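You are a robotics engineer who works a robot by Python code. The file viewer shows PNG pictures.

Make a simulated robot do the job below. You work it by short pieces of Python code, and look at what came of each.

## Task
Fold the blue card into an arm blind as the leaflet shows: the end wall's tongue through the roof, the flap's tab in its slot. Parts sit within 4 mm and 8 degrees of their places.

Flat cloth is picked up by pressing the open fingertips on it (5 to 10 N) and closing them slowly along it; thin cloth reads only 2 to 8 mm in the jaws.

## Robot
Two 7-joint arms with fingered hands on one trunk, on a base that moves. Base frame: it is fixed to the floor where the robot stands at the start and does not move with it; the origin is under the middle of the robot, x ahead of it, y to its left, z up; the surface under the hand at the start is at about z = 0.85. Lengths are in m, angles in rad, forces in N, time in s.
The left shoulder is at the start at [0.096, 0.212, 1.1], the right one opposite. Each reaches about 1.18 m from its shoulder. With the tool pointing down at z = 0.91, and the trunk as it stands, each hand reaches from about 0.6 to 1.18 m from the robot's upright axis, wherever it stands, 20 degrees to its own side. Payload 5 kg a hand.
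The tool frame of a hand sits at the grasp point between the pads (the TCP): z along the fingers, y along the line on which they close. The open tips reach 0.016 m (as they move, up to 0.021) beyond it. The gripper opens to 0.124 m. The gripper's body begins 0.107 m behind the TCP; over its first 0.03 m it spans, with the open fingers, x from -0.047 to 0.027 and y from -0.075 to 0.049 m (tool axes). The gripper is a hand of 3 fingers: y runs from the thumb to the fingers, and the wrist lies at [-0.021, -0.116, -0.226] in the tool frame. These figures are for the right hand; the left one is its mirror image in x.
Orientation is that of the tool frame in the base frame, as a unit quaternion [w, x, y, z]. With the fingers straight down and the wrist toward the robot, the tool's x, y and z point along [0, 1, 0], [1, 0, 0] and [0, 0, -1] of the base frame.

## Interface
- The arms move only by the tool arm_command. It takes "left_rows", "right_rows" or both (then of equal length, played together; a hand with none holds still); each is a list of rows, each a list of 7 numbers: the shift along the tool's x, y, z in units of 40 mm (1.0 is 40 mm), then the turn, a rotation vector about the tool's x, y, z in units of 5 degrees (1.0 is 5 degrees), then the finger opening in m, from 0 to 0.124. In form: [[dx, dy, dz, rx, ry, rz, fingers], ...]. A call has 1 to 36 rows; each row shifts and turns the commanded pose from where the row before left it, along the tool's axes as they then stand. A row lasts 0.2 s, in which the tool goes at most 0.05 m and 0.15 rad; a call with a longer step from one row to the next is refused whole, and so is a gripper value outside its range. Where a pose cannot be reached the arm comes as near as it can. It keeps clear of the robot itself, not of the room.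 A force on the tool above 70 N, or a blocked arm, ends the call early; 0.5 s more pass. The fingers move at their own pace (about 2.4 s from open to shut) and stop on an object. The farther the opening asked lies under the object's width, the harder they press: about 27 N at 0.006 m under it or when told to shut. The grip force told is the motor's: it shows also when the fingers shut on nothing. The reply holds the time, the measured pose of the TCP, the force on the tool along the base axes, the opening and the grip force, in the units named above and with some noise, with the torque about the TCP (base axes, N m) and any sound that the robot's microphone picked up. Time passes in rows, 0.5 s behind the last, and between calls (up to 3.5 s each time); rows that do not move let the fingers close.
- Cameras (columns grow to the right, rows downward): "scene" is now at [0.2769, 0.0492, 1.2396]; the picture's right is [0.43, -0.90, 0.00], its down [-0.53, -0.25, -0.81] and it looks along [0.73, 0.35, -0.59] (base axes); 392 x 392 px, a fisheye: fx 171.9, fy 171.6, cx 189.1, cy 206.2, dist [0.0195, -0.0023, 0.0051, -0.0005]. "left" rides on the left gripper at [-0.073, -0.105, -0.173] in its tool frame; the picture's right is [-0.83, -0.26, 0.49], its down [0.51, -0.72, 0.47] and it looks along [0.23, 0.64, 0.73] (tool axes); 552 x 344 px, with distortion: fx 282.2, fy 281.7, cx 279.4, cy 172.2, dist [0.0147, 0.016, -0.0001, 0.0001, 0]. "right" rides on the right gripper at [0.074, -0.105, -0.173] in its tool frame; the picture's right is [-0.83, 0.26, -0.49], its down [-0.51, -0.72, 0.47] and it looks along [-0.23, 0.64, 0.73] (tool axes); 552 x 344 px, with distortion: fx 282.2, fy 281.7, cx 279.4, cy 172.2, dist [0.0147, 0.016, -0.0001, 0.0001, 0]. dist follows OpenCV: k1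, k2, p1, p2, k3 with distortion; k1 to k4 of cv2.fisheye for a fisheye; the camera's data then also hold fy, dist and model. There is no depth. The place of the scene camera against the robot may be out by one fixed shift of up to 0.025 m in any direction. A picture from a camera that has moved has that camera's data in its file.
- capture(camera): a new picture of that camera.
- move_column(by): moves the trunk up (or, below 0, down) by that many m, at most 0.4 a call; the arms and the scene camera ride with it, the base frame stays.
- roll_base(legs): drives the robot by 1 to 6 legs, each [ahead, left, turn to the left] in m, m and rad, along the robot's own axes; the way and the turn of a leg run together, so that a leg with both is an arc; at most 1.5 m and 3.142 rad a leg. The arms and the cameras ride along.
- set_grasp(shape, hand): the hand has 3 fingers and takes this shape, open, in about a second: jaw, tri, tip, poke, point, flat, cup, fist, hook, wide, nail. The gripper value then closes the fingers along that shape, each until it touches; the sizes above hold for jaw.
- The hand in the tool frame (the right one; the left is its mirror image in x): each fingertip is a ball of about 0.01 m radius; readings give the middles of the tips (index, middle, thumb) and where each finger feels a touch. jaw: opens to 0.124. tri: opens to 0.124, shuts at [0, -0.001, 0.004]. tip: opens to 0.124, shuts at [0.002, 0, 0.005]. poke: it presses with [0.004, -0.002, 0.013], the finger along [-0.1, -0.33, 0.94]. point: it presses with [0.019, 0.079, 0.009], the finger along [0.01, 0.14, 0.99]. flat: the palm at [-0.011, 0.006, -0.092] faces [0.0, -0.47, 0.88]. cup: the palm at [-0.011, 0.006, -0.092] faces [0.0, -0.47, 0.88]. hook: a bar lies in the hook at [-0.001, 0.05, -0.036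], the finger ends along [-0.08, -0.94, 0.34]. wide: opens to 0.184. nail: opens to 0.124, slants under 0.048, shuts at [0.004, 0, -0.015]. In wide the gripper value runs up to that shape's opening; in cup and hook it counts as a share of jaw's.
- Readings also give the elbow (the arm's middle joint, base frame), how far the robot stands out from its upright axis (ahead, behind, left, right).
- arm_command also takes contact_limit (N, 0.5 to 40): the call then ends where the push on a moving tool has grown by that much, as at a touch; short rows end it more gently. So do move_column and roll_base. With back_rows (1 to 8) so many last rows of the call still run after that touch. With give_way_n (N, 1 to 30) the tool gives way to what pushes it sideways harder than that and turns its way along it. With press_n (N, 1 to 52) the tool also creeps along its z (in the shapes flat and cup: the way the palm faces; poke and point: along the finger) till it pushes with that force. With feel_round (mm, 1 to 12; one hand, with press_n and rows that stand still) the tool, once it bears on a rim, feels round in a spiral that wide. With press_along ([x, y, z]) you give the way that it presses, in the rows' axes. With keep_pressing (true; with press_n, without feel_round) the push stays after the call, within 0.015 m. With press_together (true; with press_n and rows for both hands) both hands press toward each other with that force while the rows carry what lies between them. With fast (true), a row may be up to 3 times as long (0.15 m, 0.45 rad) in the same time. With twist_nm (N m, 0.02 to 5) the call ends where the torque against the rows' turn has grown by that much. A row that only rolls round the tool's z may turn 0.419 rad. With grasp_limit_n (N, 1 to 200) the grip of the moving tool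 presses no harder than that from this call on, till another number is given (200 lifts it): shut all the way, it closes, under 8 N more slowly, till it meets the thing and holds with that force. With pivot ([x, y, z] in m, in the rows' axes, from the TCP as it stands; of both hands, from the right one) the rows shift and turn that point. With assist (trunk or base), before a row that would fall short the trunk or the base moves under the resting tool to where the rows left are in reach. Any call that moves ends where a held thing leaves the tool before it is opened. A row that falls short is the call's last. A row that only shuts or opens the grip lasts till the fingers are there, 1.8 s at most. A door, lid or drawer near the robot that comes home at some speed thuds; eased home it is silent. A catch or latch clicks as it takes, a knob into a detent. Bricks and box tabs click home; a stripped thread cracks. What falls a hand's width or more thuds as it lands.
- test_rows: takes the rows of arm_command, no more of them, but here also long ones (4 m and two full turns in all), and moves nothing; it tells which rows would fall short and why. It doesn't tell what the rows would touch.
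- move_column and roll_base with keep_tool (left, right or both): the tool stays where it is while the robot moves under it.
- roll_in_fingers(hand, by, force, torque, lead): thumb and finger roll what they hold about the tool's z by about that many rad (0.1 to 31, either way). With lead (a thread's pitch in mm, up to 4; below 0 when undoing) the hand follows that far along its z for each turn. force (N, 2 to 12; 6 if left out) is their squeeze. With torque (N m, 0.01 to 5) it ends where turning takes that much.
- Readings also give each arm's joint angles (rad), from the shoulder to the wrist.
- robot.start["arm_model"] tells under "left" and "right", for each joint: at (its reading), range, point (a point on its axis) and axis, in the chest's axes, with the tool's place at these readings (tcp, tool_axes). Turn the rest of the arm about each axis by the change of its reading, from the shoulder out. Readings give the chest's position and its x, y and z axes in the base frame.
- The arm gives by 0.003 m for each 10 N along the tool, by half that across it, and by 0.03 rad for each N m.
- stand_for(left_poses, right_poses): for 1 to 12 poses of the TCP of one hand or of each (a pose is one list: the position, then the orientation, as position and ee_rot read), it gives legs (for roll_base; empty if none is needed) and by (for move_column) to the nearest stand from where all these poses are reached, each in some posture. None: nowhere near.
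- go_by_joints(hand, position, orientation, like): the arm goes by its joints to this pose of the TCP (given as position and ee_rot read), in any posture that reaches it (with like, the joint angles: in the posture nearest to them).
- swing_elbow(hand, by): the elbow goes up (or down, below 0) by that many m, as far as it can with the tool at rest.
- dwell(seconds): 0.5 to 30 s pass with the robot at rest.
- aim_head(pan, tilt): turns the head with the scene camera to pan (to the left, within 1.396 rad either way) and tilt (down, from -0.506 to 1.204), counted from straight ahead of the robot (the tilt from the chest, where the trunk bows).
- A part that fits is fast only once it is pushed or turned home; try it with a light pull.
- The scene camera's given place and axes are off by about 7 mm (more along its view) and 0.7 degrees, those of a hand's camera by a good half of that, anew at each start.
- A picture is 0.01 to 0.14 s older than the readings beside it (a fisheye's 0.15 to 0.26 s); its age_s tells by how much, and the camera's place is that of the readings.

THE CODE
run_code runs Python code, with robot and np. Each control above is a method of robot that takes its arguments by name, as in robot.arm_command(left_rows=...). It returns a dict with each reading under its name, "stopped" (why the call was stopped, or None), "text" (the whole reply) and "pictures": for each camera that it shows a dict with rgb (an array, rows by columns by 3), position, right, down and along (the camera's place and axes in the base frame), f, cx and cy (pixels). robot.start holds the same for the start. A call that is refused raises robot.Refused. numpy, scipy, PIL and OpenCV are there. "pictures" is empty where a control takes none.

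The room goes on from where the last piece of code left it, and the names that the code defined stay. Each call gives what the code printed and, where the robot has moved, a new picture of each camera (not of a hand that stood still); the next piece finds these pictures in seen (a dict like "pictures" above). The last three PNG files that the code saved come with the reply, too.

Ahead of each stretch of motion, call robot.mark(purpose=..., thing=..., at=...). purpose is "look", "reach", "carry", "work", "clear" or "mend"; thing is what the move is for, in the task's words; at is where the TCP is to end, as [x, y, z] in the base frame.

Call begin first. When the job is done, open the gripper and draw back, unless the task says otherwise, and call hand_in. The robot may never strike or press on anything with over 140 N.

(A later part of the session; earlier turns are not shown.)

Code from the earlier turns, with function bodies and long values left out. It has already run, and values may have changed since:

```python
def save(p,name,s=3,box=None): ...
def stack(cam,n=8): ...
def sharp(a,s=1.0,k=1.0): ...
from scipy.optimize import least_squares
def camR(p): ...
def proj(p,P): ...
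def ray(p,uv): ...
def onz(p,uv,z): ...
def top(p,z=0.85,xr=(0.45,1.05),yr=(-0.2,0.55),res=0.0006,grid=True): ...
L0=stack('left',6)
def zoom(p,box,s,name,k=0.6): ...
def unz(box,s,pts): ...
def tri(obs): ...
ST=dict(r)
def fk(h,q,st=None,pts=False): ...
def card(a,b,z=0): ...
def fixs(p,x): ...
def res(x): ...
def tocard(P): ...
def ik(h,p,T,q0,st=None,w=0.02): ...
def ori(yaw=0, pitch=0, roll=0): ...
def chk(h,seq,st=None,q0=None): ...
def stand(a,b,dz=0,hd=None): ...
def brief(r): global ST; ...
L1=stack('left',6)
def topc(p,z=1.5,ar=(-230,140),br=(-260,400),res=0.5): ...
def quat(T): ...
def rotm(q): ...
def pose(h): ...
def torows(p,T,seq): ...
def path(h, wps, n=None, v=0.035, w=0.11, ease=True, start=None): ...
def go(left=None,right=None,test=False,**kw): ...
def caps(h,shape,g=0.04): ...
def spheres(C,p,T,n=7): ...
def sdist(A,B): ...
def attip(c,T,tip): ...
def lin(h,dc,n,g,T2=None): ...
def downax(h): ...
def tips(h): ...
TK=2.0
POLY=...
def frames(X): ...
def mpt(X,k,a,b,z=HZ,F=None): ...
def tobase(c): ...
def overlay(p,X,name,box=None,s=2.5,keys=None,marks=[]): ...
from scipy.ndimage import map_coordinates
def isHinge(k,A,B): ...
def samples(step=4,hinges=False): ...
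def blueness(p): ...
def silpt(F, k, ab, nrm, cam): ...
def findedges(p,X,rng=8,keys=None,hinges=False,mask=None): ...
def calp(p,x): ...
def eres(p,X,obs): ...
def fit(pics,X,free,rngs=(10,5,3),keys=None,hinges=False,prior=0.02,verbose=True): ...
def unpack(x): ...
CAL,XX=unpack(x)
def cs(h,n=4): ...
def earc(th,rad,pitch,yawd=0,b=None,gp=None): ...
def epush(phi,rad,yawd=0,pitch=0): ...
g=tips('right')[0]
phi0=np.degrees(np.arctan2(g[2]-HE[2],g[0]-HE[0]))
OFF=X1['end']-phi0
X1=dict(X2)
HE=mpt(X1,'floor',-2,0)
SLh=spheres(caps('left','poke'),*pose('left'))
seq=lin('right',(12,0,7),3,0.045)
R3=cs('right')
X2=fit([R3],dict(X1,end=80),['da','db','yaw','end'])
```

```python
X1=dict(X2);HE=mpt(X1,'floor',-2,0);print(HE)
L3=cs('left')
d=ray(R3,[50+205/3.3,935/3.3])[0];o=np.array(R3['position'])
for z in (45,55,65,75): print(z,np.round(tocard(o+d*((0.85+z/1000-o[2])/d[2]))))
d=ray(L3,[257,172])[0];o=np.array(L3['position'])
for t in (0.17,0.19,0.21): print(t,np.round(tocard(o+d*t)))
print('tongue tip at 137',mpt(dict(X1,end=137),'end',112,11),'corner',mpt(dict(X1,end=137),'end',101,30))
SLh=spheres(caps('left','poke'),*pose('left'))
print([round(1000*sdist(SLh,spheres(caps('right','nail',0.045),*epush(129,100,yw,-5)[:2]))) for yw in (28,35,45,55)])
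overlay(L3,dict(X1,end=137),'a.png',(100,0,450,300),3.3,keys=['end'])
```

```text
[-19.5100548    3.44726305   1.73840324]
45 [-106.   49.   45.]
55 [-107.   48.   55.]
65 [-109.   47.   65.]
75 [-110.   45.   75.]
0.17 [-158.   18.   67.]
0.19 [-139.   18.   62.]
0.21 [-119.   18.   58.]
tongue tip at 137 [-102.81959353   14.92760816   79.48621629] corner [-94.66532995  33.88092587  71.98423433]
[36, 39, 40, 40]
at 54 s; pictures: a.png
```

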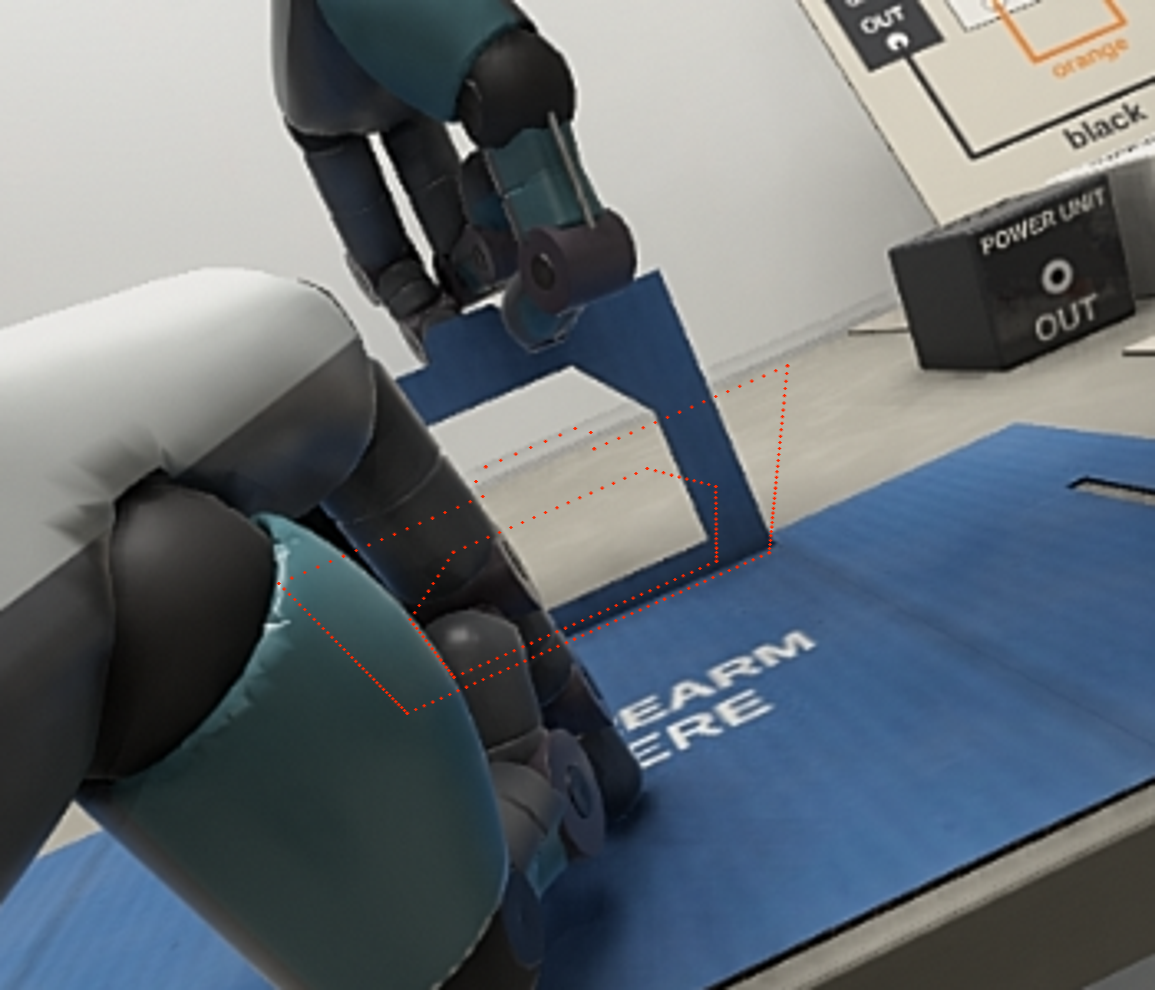

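```python
seq=[epush(ph,rd,yw,pi) for ph,rd,yw,pi in ((76,106,21,0),(85,104,24,-1),(96,102,28,-2),(107,101,32,-3),(116,100,35,-4),(121,100,36,-5),(124,100,36,-5),(125.5,100,36,-5))]
robot.mark(purpose="work", thing="end wall (overfold)", at=seq[-1][0].tolist())
r=go(right=seq);print(tips('right'))
R3=cs('right',3);XM=fit([R3],dict(X1,end=134),['da','db','yaw','end'])
overlay(R3,XM,'a.png',(50,0,450,344),3,marks=tips('right'))
```

```text
t 55.8 stopped: None
  left card [-134.2   25.3   14.2] F [-0.1 -1.1  9.7] gap 0.0004 grip 0.0 q [ 1.1   0.46 -0.62  2.25  0.09 -1.18  0.82]
  right card [-102.3  -18.7   71. ] F [ 1.  -0.   0.5] gap 0.0445 grip 0.1 q [ 1.88  0.64 -1.05  1.84  1.16 -1.44  0.44]
  | left_still pressing with: 10
  | left_fingertips: [[-0.006, -0.0079, -0.0008], [0.0129, -0.0052, -0.0564], [-0.0081, -0.0049, -0.0503]]
  | left_touch: [[0.0007, -0.0079, 0.0101], -, -]
  | right_fingertips: [[0.0027, 0.0318, -0.0153], [-0.013, -0.0042, -0.0569], [0.0031, -0.0334, -0.0164]]
  | right_touch: [[0.009, 0.0281, -0.0041], -, -]
  | right joints allow a turn about the tool's z of: [2.967, -3.142]
[[ -77.3    3.1   83.5]
 [ -94.1  -28.8  128.1]
 [-129.8  -35.    90.2]]
{'da': -18.42, 'db': 3.81, 'yaw': -0.31, 'end': 129.88} n [102] med 0.13
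at 56 s; pictures: scene, right, a.png
```

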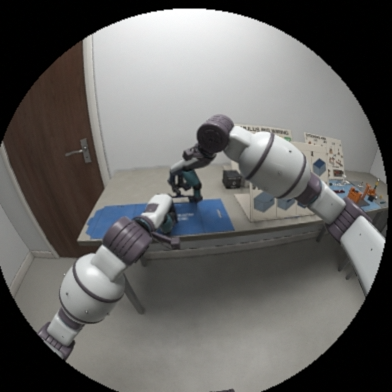

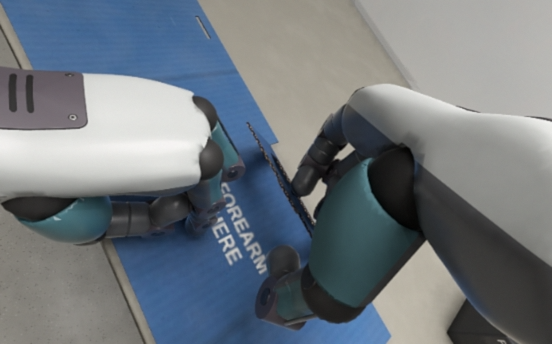

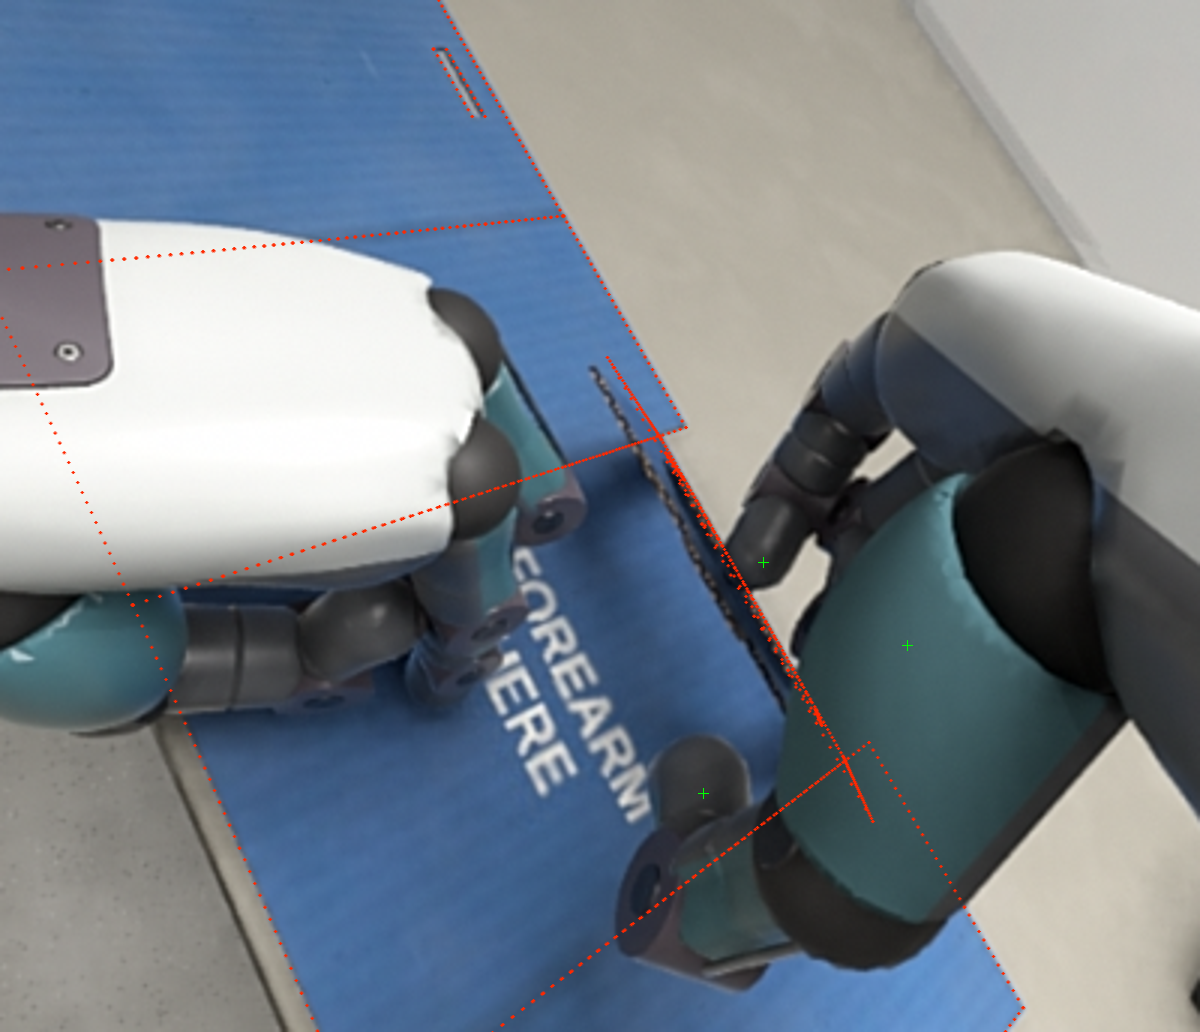

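```python
def fitpts(p,X,pts,free):
    def f(x):
        Y=dict(X);Y.update(zip(free,x));return np.concatenate([proj(p,tobase(mpt(Y,*m)))-np.array(uv) for m,uv in pts])
    o=least_squares(f,[X[k] for k in free]);Y=dict(X);Y.update(zip(free,map(float,o.x)));print({k:round(Y[k],2) for k in free},np.round(o.fun,1));return Y
XM=fitpts(R3,XM,[(('end',101,68.3),unz((50,0),3,[(591,367)])[0])],['end'])
p,T=pose('right');t=tocard(p+T@[0.009,0.0281,-0.0041]);H=mpt(XM,'floor',-2,0);print(t,np.degrees(np.arctan2(t[2]-H[2],t[0]-H[0]))+0.6)
T=ori(28,-3,0);t=tocard(card(-88.6,-16.7,81.6)+T@[0.0085,0.0278,-0.0044]);print(t,np.degrees(np.arctan2(t[2]-1.7,t[0]+19.3))+0.6)
```

```text
{'end': 132.73} [-0.1 -0.1]
[-84.78996139   5.38530617  72.7023746 ] 132.81076590134836
[-67.87488098   3.94658669  84.53903037] 120.98636818979925
at 56 s; pictures: none, as the robot has not moved
```

```python
seq=[epush(ph,rd,yw,pi) for ph,rd,yw,pi in ((121,101,35,-5),(112,103,33,-4),(101,105,30,-3),(90,106,27,-2),(82,107,25,-1),(77,107,24,0),(75,107,24,0))]
robot.mark(purpose="work", thing="end wall (ease off)", at=seq[-1][0].tolist())
r=go(right=seq);print(tips('right'))
R3=cs('right');X2=fit([R3],dict(X1,end=88),['da','db','yaw','end'])
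overlay(R3,X2,'a.png',(50,0,400,344),3.3,marks=tips('right'))
```

```text
t 57.7 stopped: None
  left card [-134.3   25.4   14.2] F [-0.2 -1.3 10.1] gap 0.0004 grip 0.1 q [ 1.09  0.46 -0.62  2.25  0.09 -1.18  0.82]
  right card [-18.  -13.6  89.4] F [ 0.3  0.7 -0.3] gap 0.0443 grip 0.1 q [ 1.93  0.56 -1.07  1.68  1.02 -1.4   0.56]
  | left_still pressing with: 10
  | left_fingertips: [[-0.006, -0.0079, -0.0008], [0.0129, -0.0052, -0.0564], [-0.0081, -0.0049, -0.0503]]
  | left_touch: [[0.0014, -0.0084, 0.0102], -, -]
  | right_fingertips: [[0.0027, 0.0318, -0.0153], [-0.013, -0.0042, -0.0569], [0.0031, -0.0334, -0.0164]]
  | right joints allow a turn about the tool's z of: [2.793, -3.142]
[[  9.9   2.1 104.6]
 [-16.7 -26.5 146.4]
 [-49.8 -24.2 105.8]]
{'da': -16.84, 'db': 4.78, 'yaw': -0.46, 'end': 88.63} n [160] med 0.18
at 58 s; pictures: scene, right, a.png
```

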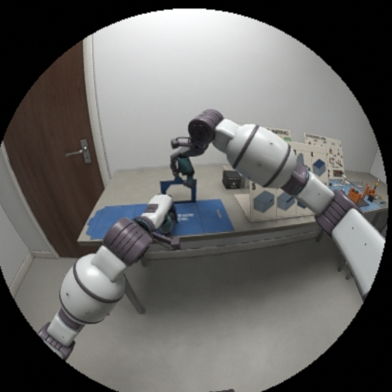

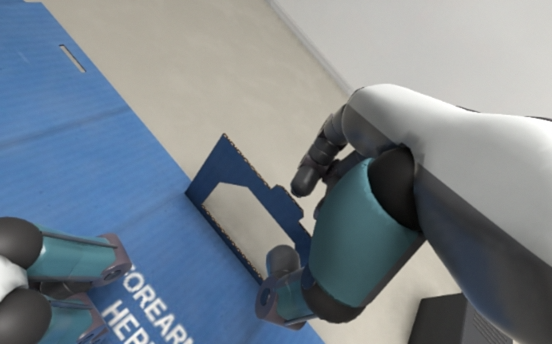

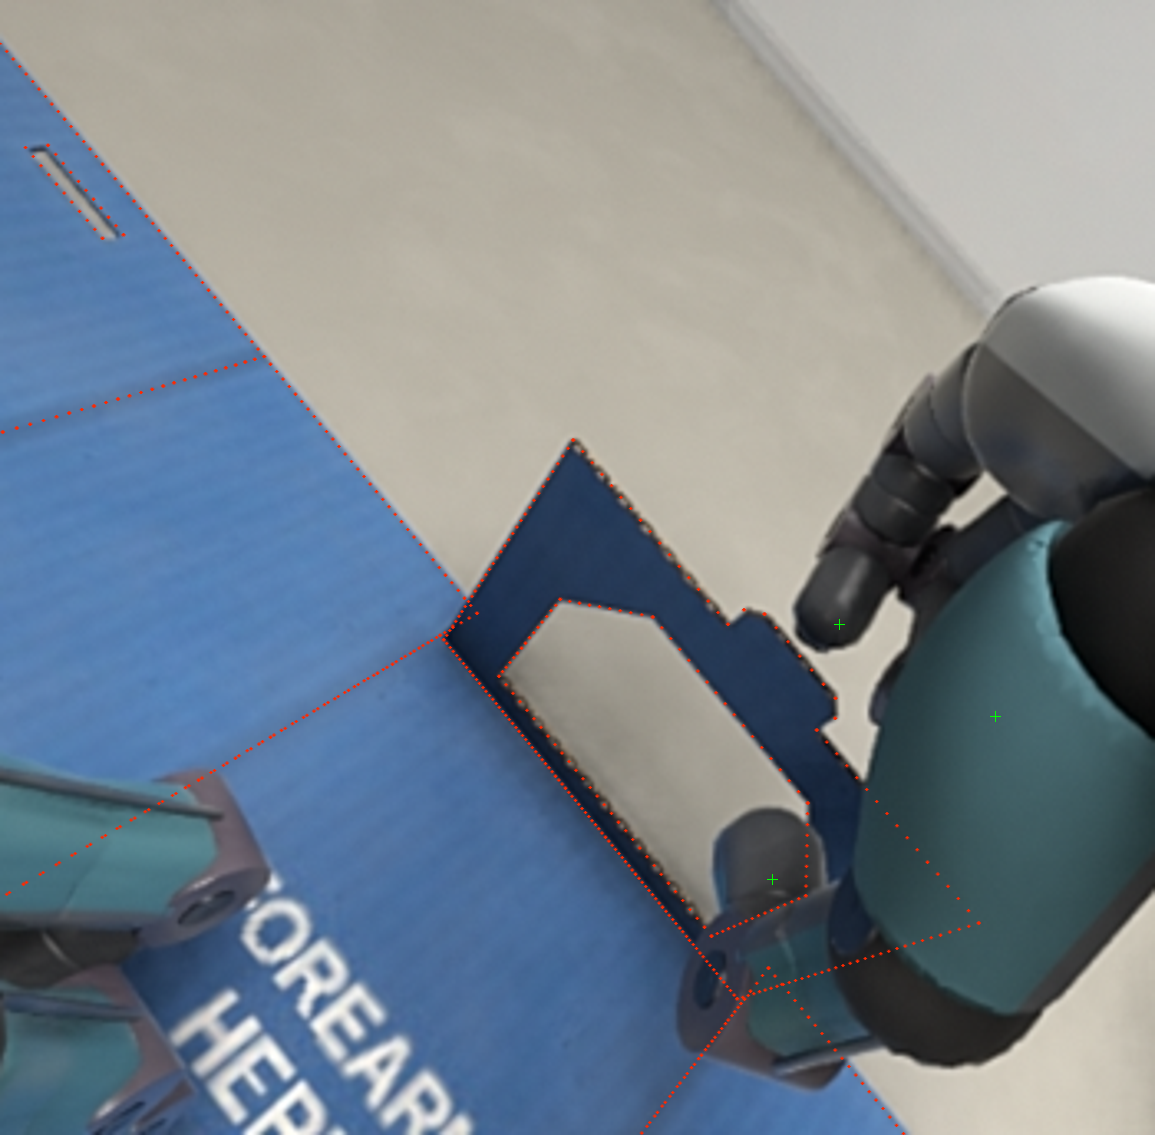

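```python
X1=dict(X2)
def profile(p,X,k,A,B,across,z=TK,n=81):
    F=frames(X);A=np.array(A,float);B=np.array(B,float);out=[]
    img=p.get('f32',p['rgb']).astype(float)
    for s in np.linspace(0,1,n):
        q=A+(B-A)*s
        uv=proj(p,tobase([mpt(X,k,*(q+np.array(d)),z,F) for d in across]))
        out.append([map_coordinates(img[...,c],[uv[:,1],uv[:,0]],order=3).mean() for c in range(3)])
    return np.array(out)
for nm,p,X in [('L0',calp(L0,CAL['left']),XX[0]),('L1',calp(L1,CAL['left']),XX[1]),('R3',R3,X1)]:
    X=fit([p],X,['da','db','yaw'],keys=['roof','lw'],verbose=False)
    pr=profile(p,X,'roof',(-9,246.5),(17,246.5),[(0,d) for d in np.linspace(-12,12,25)],n=53)
    print(nm,np.round(tocard(p['position'])));print(' '.join('%.1f:%d/%d'%(a,c[0],c[2]) for a,c in zip(np.linspace(-9,17,53),pr) if a<5.1 or 9.9<a<14.1))
zoom(R3,(45,30,125,95),14,'a.png',0.8)
L3=cs('left');fit([R3,L3],X1,['da','db','yaw','end']);fit([R3],X1,['da','db','yaw','end','dz']);fit([R3],X1,['da','db','yaw','end','dz','pitch','roll']);
```

```text
L0 [-209.  225.  435.]
-9.0:97/85 -8.5:86/74 -8.0:74/62 -7.5:64/51 -7.0:58/44 -6.5:54/40 -6.0:54/38 -5.5:55/39 -5.0:57/41 -4.5:58/42 -4.0:59/43 -3.5:60/43 -3.0:60/43 -2.5:61/43 -2.0:61/43 -1.5:61/43 -1.0:61/43 -0.5:61/43 0.0:61/44 0.5:61/44 1.0:61/44 1.5:61/44 2.0:61/44 2.5:61/44 3.0:61/44 3.5:61/44 4.0:61/43 4.5:61/43 5.0:61/43 10.0:62/44 10.5:62/44 11.0:62/44 11.5:63/44 12.0:63/44 12.5:63/44 13.0:63/44 13.5:63/44 14.0:63/44
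L1 [-260.  304.  434.]
-9.0:84/160 -8.5:85/160 -8.0:85/159 -7.5:86/159 -7.0:86/158 -6.5:87/157 -6.0:88/156 -5.5:90/156 -5.0:93/156 -4.5:98/158 -4.0:103/160 -3.5:108/163 -3.0:112/165 -2.5:114/166 -2.0:113/164 -1.5:109/161 -1.0:103/155 -0.5:96/150 0.0:90/147 0.5:87/146 1.0:86/148 1.5:87/152 2.0:89/156 2.5:90/159 3.0:90/161 3.5:90/162 4.0:89/162 4.5:89/163 5.0:89/163 10.0:93/151 10.5:97/150 11.0:104/150 11.5:113/152 12.0:125/156 12.5:138/161 13.0:149/166 13.5:159/169 14.0:166/169
R3 [-147.   15.  261.]
-9.0:87/167 -8.5:87/168 -8.0:88/168 -7.5:88/168 -7.0:89/167 -6.5:90/166 -6.0:91/162 -5.5:94/158 -5.0:102/154 -4.5:115/155 -4.0:131/157 -3.5:145/158 -3.0:153/156 -2.5:157/153 -2.0:156/150 -1.5:148/145 -1.0:129/133 -0.5:104/119 0.0:86/114 0.5:84/125 1.0:90/144 1.5:95/159 2.0:95/166 2.5:93/169 3.0:92/170 3.5:91/171 4.0:91/171 4.5:90/171 5.0:90/171 10.0:90/164 10.5:93/160 11.0:99/158 11.5:112/159 12.0:130/163 12.5:148/168 13.0:162/170 13.5:170/168 14.0:173/164
{'da': -16.7, 'db': 2.11, 'yaw': -0.37, 'end': 88.84} n [155, 179] med 0.44
{'da': -16.69, 'db': 4.85, 'yaw': -0.46, 'end': 88.59, 'dz': 0.45} n [160] med 0.17
{'da': -16.0, 'db': 4.88, 'yaw': -0.47, 'end': 81.11, 'dz': -11.07, 'pitch': 7.08, 'roll': -0.13} n [159] med 0.1
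at 58 s; pictures: a.png
```

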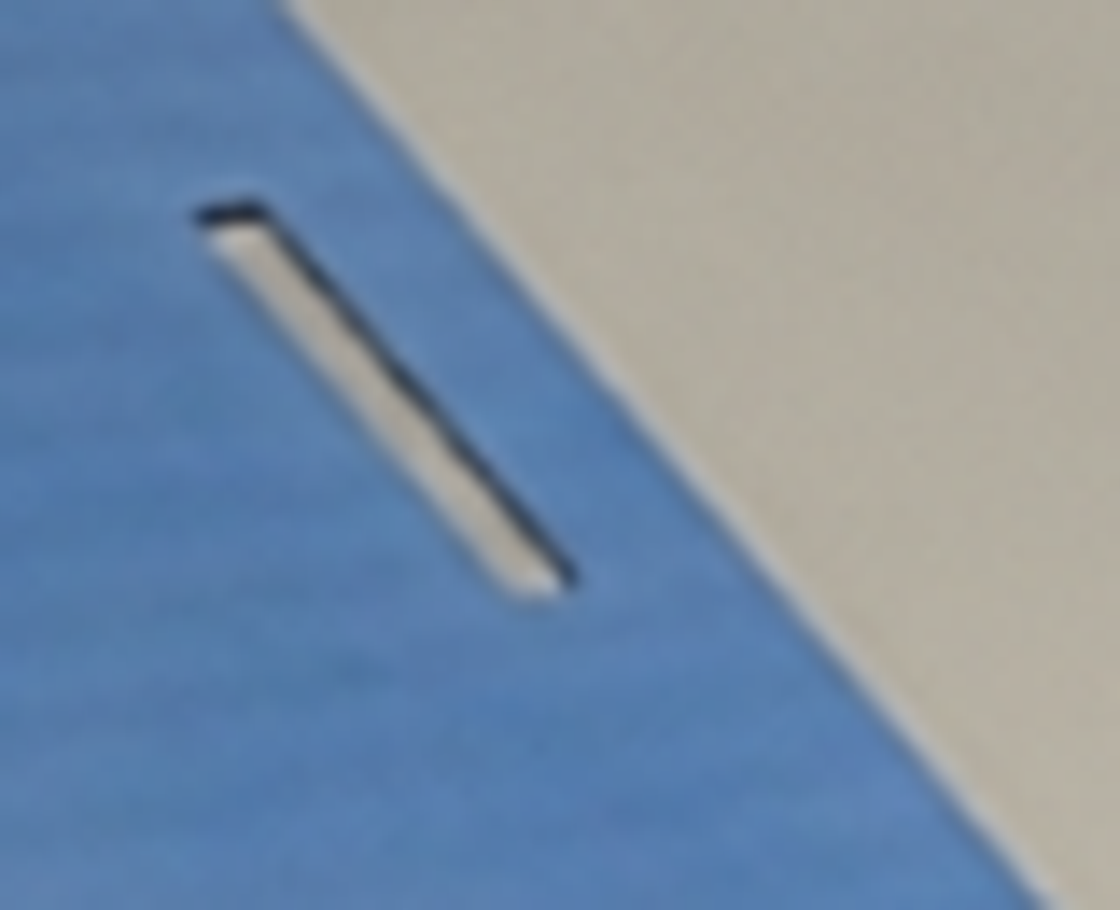

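```python
POLY['roof'][1]=[(0.6,228.5),(0.6,264.5),(-4.6,264.5),(-4.6,228.5)]
seq=[epush(ph,rd,yw,pi) for ph,rd,yw,pi in ((79,106,25,0),(87,104,26,-1),(97,102,29,-2),(107,101,32,-3),(116,100,35,-4),(122,100,36,-5),(125.3,100,36,-5),(126.8,100,36,-5))]
robot.mark(purpose="work", thing="end wall (overfold)", at=seq[-1][0].tolist())
r=go(right=seq);print(tips('right'))
R3=cs('right',3);XM=fit([R3],dict(X1,end=134),['da','db','yaw'],keys=['lw','roof','rw','floor'])
def touch(h,i=0):
    s=ST['text'].split(h+'_touch: ')
    if len(s)<2: return None
    v=eval(s[1].split('\n')[0].replace('-,','None,').replace('-]','None]'))
    p,T=pose(h);return [None if x is None else np.round(tocard(p+T@np.array(x)),1) for x in v]
t=touch('right')[0];H=mpt(XM,'floor',-2,0);print(t,np.degrees(np.arctan2(t[2]-H[2],t[0]-H[0]))+0.6)
overlay(R3,dict(XM,end=134.4),'a.png',(200,90,330,250),7,keys=['end'])
```

```text
t 59.7 stopped: None
  left card [-134.1   25.6   14.2] F [ 0.3 -1.5 10.9] gap 0.0004 grip 0.1 q [ 1.09  0.46 -0.62  2.25  0.09 -1.18  0.82]
  right card [-103.8  -16.5   71.6] F [0.8 0.7 0.8] gap 0.0446 grip 0.0 q [ 1.89  0.64 -1.06  1.85  1.16 -1.44  0.46]
  | left_still pressing with: 10
  | left_fingertips: [[-0.006, -0.0079, -0.0008], [0.0129, -0.0052, -0.0564], [-0.0081, -0.0049, -0.0503]]
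  | left_touch: [[0.0017, -0.0077, 0.0096], -, -]
  | right_fingertips: [[0.0027, 0.0318, -0.0153], [-0.013, -0.0042, -0.0569], [0.0031, -0.0334, -0.0164]]
  | right_touch: [[0.0081, 0.0285, -0.0034], -, -]
  | right joints allow a turn about the tool's z of: [2.967, -3.142]
[[ -78.6    4.9   84.1]
 [ -95.6  -26.7  128.6]
 [-131.5  -32.6   90.8]]
{'da': -18.36, 'db': 4.26, 'yaw': -0.39} n [100] med 0.2
[-85.2   6.8  72.5] 133.09932065959237
at 60 s; pictures: scene, right, a.png
```

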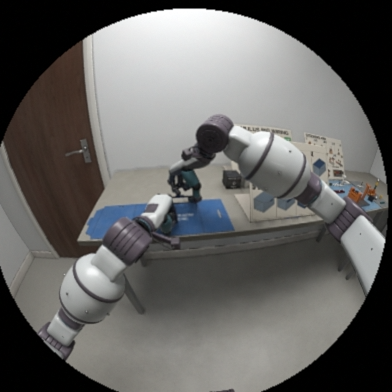

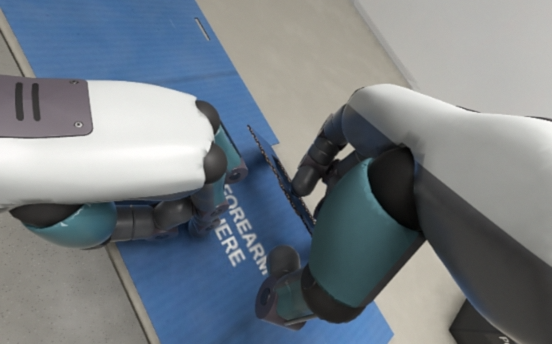

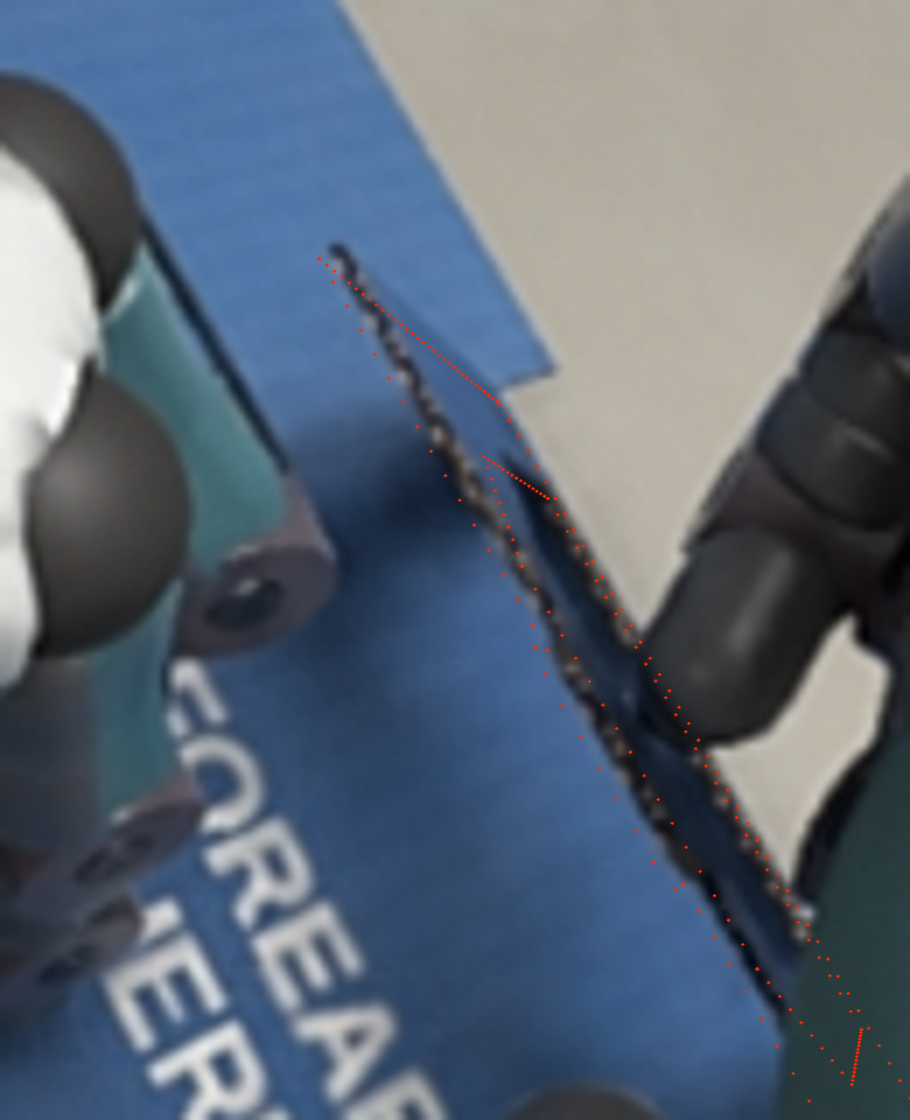

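```python
XM=fitpts(R3,XM,[(('end',101,68.3),unz((200,90),7,[(334,245)])[0])],['end'])
r=go(right=lin('right',(-1.75,0,-1.65),1,0.045))
R3=cs('right',3);XM=fit([R3],XM,['da','db','yaw'],keys=['lw','roof','rw','floor'])
t=touch('right')[0];H=mpt(XM,'floor',-2,0);print(t,np.degrees(np.arctan2(t[2]-H[2],t[0]-H[0]))+0.6)
overlay(R3,dict(XM,end=134.4),'b.png',(200,90,330,250),7,keys=['end'])
seq=[epush(ph,rd,yw,pi) for ph,rd,yw,pi in ((122,101,35,-5),(113,103,33,-4),(102,105,30,-3),(91,106,27,-2),(83,107,25,-1),(78,108,24,0),(76,109,24,0))]
robot.mark(purpose="work", thing="end wall (ease off)", at=seq[-1][0].tolist())
r=go(right=seq);print(tips('right'))
R3=cs('right');X2=fit([R3],dict(X1,end=90),['da','db','yaw','end'])
overlay(R3,X2,'a.png',(50,0,400,344),3.3,marks=tips('right'))
```

```text
{'end': 133.1} [0.2 0.4]
t 60.4 stopped: None
  left card [-134.4   25.7   14.2] F [-0.8 -1.3  9.7] gap 0.0004 grip 0.1 q [ 1.09  0.46 -0.62  2.25  0.09 -1.18  0.82]
  right card [-106.3  -16.1   70.6] F [ 0.8 -1.   1. ] gap 0.0437 grip 0.0 q [ 1.88  0.64 -1.06  1.86  1.16 -1.44  0.46]
  | left_still pressing with: 10
  | left_fingertips: [[-0.006, -0.0079, -0.0008], [0.0129, -0.0052, -0.0564], [-0.0084, -0.0051, -0.05]]
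  | left_touch: [[0.001, -0.0079, 0.0101], -, -]
  | right_fingertips: [[0.0027, 0.0325, -0.0135], [-0.013, -0.0042, -0.0569], [0.0031, -0.0334, -0.0164]]
  | right_touch: [[0.0083, 0.028, -0.0034], -, -]
  | right joints allow a turn about the tool's z of: [2.967, -3.142]
{'da': -19.31, 'db': 3.75, 'yaw': -0.3} n [101] med 0.13
[-88.2   7.1  71.6] 134.35487349343134
t 62.4 stopped: None
  left card [-134.3   25.7   14.2] F [-0.2 -0.7 10.1] gap 0.0004 grip 0.0 q [ 1.09  0.46 -0.62  2.25  0.09 -1.18  0.82]
  right card [-21.9 -13.1  90.7] F [-0.   0.4 -0.1] gap 0.0451 grip 0.1 q [ 1.92  0.56 -1.06  1.69  1.03 -1.4   0.56]
  | left_still pressing with: 10
  | left_fingertips: [[-0.006, -0.0079, -0.0008], [0.0129, -0.0052, -0.0564], [-0.008, -0.0037, -0.0503]]
  | left_touch: [[0.0007, -0.0082, 0.0097], -, -]
  | right_fingertips: [[0.0026, 0.0322, -0.0145], [-0.013, -0.0042, -0.0569], [0.0031, -0.0334, -0.0164]]
  | right joints allow a turn about the tool's z of: [2.793, -3.142]
[[  6.4   2.5 105.2]
 [-20.2 -26.9 147.5]
 [-53.6 -24.1 107.1]]
{'da': -19.28, 'db': 4.34, 'yaw': -0.35, 'end': 96.99} n [136] med 0.22
at 62 s; pictures: scene, right, b.png, a.png
```

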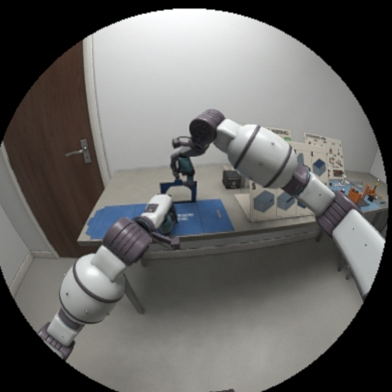

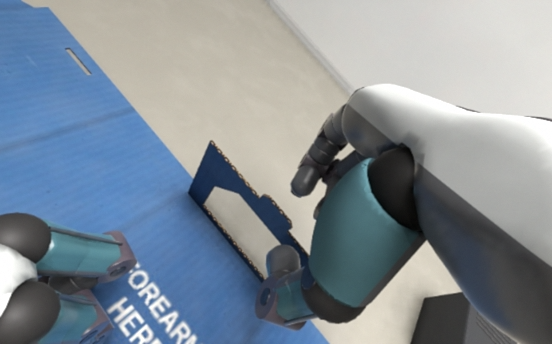

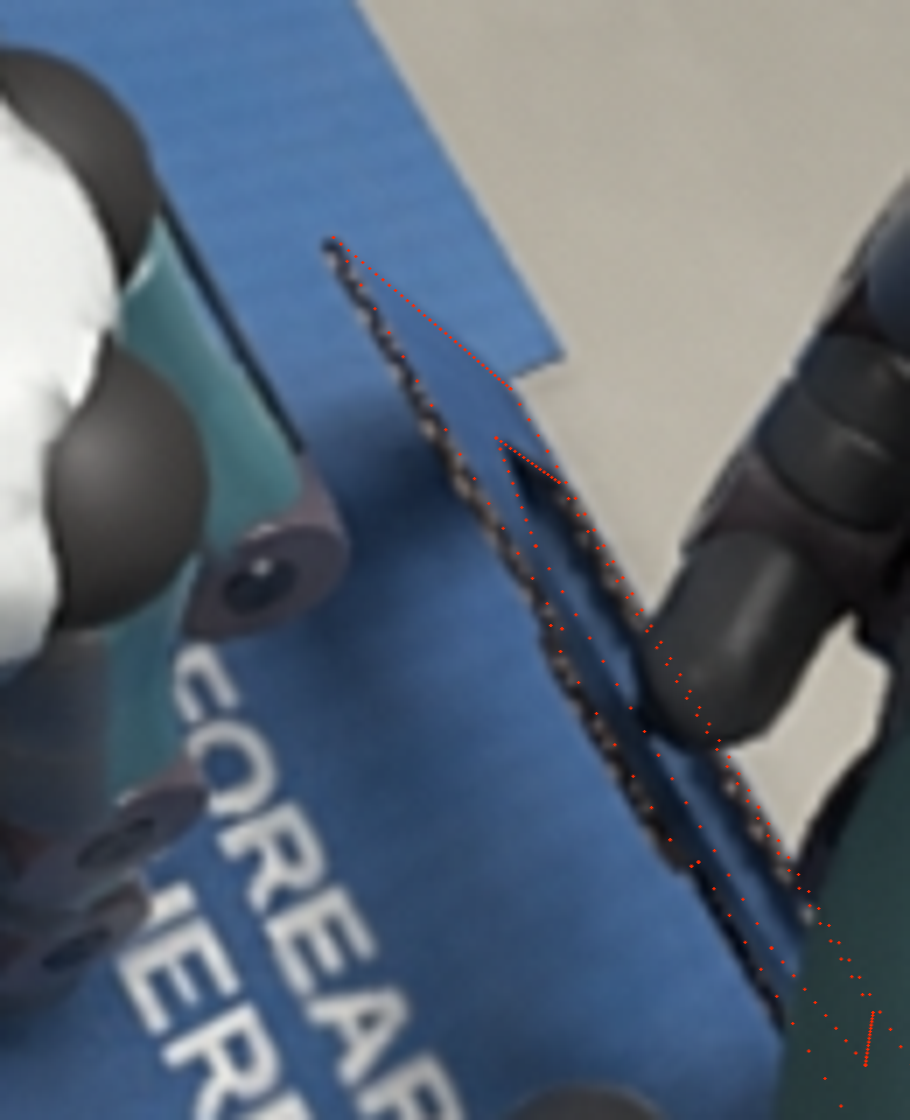

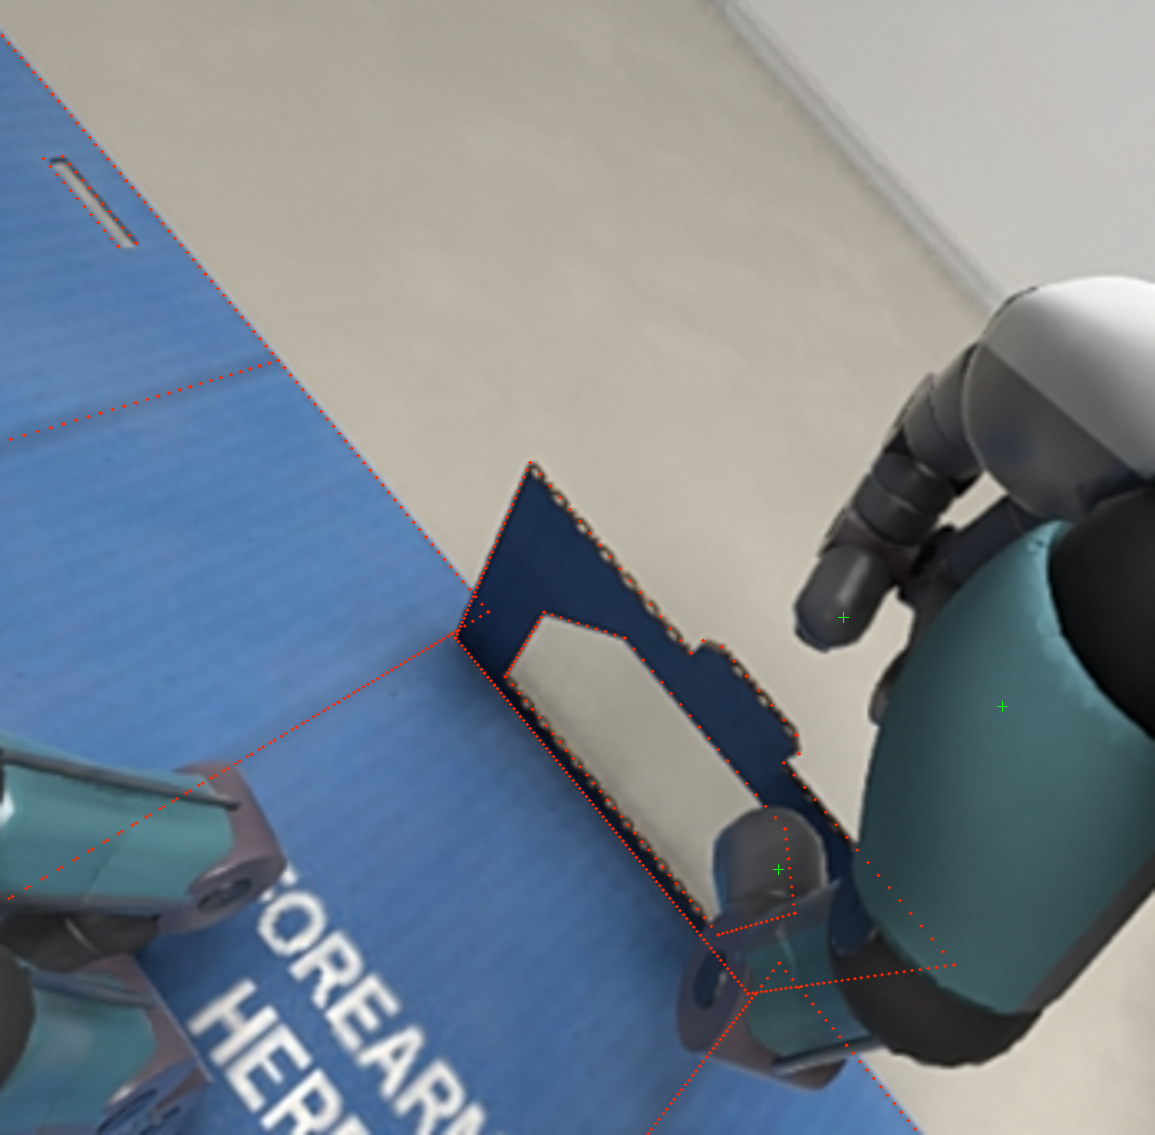

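```python
r=robot.dwell(seconds=2.0);brief(r)
R3=cs('right');X2=fit([R3],dict(X2,end=96),['da','db','yaw','end'])
```

```text
t 64.4 stopped: None
  left card [-134.2   25.7   14.2] F [ 1.2 -1.1 10.3] gap 0.0004 grip 0.1 q [ 1.09  0.46 -0.62  2.25  0.09 -1.18  0.82]
  right card [-21.6 -13.2  90.3] F [ 0.3 -1.3 -0.9] gap 0.0451 grip 0.1 q [ 1.92  0.56 -1.06  1.69  1.03 -1.4   0.56]
  | left_mean force: [-0.18, -0.57, 9.84]
  | left_still pressing with: 10
  | left_fingertips: [[-0.006, -0.0079, -0.0008], [0.0129, -0.0052, -0.0564], [-0.008, -0.0037, -0.0503]]
  | left_touch: [[0.0014, -0.0075, 0.0097], -, -]
  | right_mean force: [-0.04, 0.03, -0.16]
  | right_fingertips: [[0.0026, 0.0322, -0.0145], [-0.013, -0.0042, -0.0569], [0.0031, -0.0334, -0.0164]]
{'da': -19.31, 'db': 4.25, 'yaw': -0.34, 'end': 97.08} n [134] med 0.2
at 64 s; pictures: scene
```

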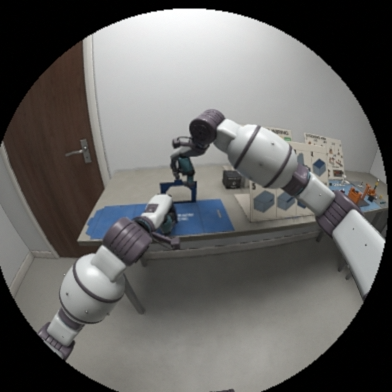

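```python
EP=[([15,20,25,30,35,39],11.7+0.7),
    ([13,17,23,31,40,49,59,69,79,88,93,96,97]+[97]*5+[101,105.5,105.5,105.5,105.5,100,93,86,80,77,77,77,77,77,77,83,92,101,110,117,121,121,121,121,115,105,96,87,82,82,82,82],78.3),
    ([80,89,100,112,122,128,131,132.8,132.8,132.8,132.8,128,118,106,95],88.6),
    ([91,101,112,122,128,132,133.1,133.1,133.1,134.8,134.8,134.8,134.8,134.8,129,119,107,97],97.0)]
def creep(ref,qs,y,tau,n=1,dt=0.2):
    q0=ref
    for q1 in qs:
        for s in np.linspace(0.1,1,10):
            e=q0+(q1-q0)*s-ref
            if abs(e)>y: ref+=np.sign(e)*20*((abs(e)-y)/20)**n/tau*dt/10
        q0=q1
    return ref
for y in (0,5,10,15,20,25,30):
    o=least_squares(lambda x:[creep(r0,EP[i][0],y,x[0])-EP[i][1] for i,r0 in ((1,12.4),(2,78.3),(3,88.6))],[3.0])
    print(y,np.round(o.x,2),np.round(o.fun,1),'first',round(creep(0.4,[11]*8+EP[0][0],y,o.x[0]),1))
for i,r0 in ((1,12.4),(2,78.3),(3,88.6)):
    print([round(least_squares(lambda x:creep(r0,EP[i][0],y,x[0])-EP[i][1],[3.0]).x[0],2) for y in (0,10,20,30)])
```

```text
0 [6.49] [-4.   3.9  6.4] first 6.5
5 [5.63] [-4.1  3.6  6. ] first 5.3
10 [4.73] [-3.8  3.6  5.6] first 4.0
15 [3.94] [-3.6  3.4  5. ] first 3.3
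20 [3.13] [-3.2  3.4  4.4] first 2.7
25 [2.45] [-2.6  3.1  3.3] first 2.0
30 [1.82] [-2.   2.7  1.9] first 1.3
[np.float64(5.64), np.float64(4.07), np.float64(2.7), np.float64(1.59)]
[np.float64(9.5), np.float64(6.85), np.float64(4.55), np.float64(2.58)]
[np.float64(12.87), np.float64(8.99), np.float64(5.56), np.float64(2.55)]
at 64 s; pictures: none, as the robot has not moved
```

```python
X1=dict(X2);HE=mpt(X1,'floor',-2,0);print(HE)
THB=np.array([0.0031,-0.0334,-0.0164])
def tpush(th,rad=96,yawd=24,b=-14):
    t=np.radians(th);T=ori(yawd,0,0);c=np.array([HE[0]+rad*np.cos(t)-10.3*np.sin(t),b,HE[2]+rad*np.sin(t)+10.3*np.cos(t)])
    return attip(c,T,THB),T,0.045
seq=[tpush(101,101,b=-20),tpush(97,97),tpush(90),tpush(84),tpush(80)]
robot.mark(purpose="mend", thing="end wall (ease back to upright)", at=seq[-1][0].tolist())
r=go(right=seq);print(touch('right'))
R3=cs('right',2);XM=fit([R3],dict(X1,end=80),['da','db','yaw','end'])
overlay(R3,XM,'b.png',(50,0,400,344),3.3,marks=tips('right'))
seq=[tpush(86),tpush(94),tpush(100,98),tpush(102,99)]
r=go(right=seq);print(touch('right'))
R3=cs('right');X2=fit([R3],dict(X1,end=94),['da','db','yaw','end'])
overlay(R3,X2,'a.png',(50,0,400,344),3.3,marks=tips('right'))
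```

```text
[-21.31648719   3.73650296   1.73840324]
t 65.8 stopped: None
  left card [-134.4   25.8   14.2] F [ 0.2 -0.7  9.4] gap 0.0004 grip 0.0 q [ 1.09  0.46 -0.62  2.25  0.09 -1.18  0.82]
  right card [17.4 -2.3 81.8] F [ 0.  -0.1  0.1] gap 0.0451 grip 0.0 q [ 1.93  0.5  -1.07  1.56  1.01 -1.38  0.51]
  | left_still pressing with: 10
  | left_fingertips: [[-0.006, -0.0079, -0.0008], [0.0129, -0.0052, -0.0564], [-0.0078, -0.0053, -0.0504]]
  | left_touch: [[0.0011, -0.0079, 0.0095], -, -]
  | right_fingertips: [[0.0026, 0.0322, -0.0145], [-0.013, -0.0042, -0.0569], [0.0031, -0.0334, -0.0164]]
  | right joints allow a turn about the tool's z of: [2.793, -2.094]
None
{'da': -18.97, 'db': 4.6, 'yaw': -0.44, 'end': 79.13} n [165] med 0.21
t 66.9 stopped: None
  left card [-133.3   26.1   14.2] F [-0.1  1.   8.9] gap 0.0004 grip 0.0 q [ 1.09  0.46 -0.62  2.25  0.09 -1.18  0.82]
  right card [-21.1  -3.3  80.5] F [-0.1 -0.3  0.2] gap 0.0451 grip 0.0 q [ 1.91  0.55 -1.07  1.69  1.   -1.39  0.58]
  | left_still pressing with: 10
  | left_fingertips: [[-0.006, -0.0079, -0.0008], [0.0129, -0.0052, -0.0564], [-0.0088, -0.0036, -0.0502]]
  | left_touch: [[0.0004, -0.0071, 0.0094], -, -]
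  | right_fingertips: [[0.0026, 0.0322, -0.0145], [-0.013, -0.0042, -0.0569], [0.0031, -0.0334, -0.0164]]
  | right joints allow a turn about the tool's z of: [2.793, -3.142]
None
{'da': -18.74, 'db': 4.45, 'yaw': -0.42, 'end': 90.62} n [148] med 0.17
at 67 s; pictures: scene, right, b.png, a.png
```

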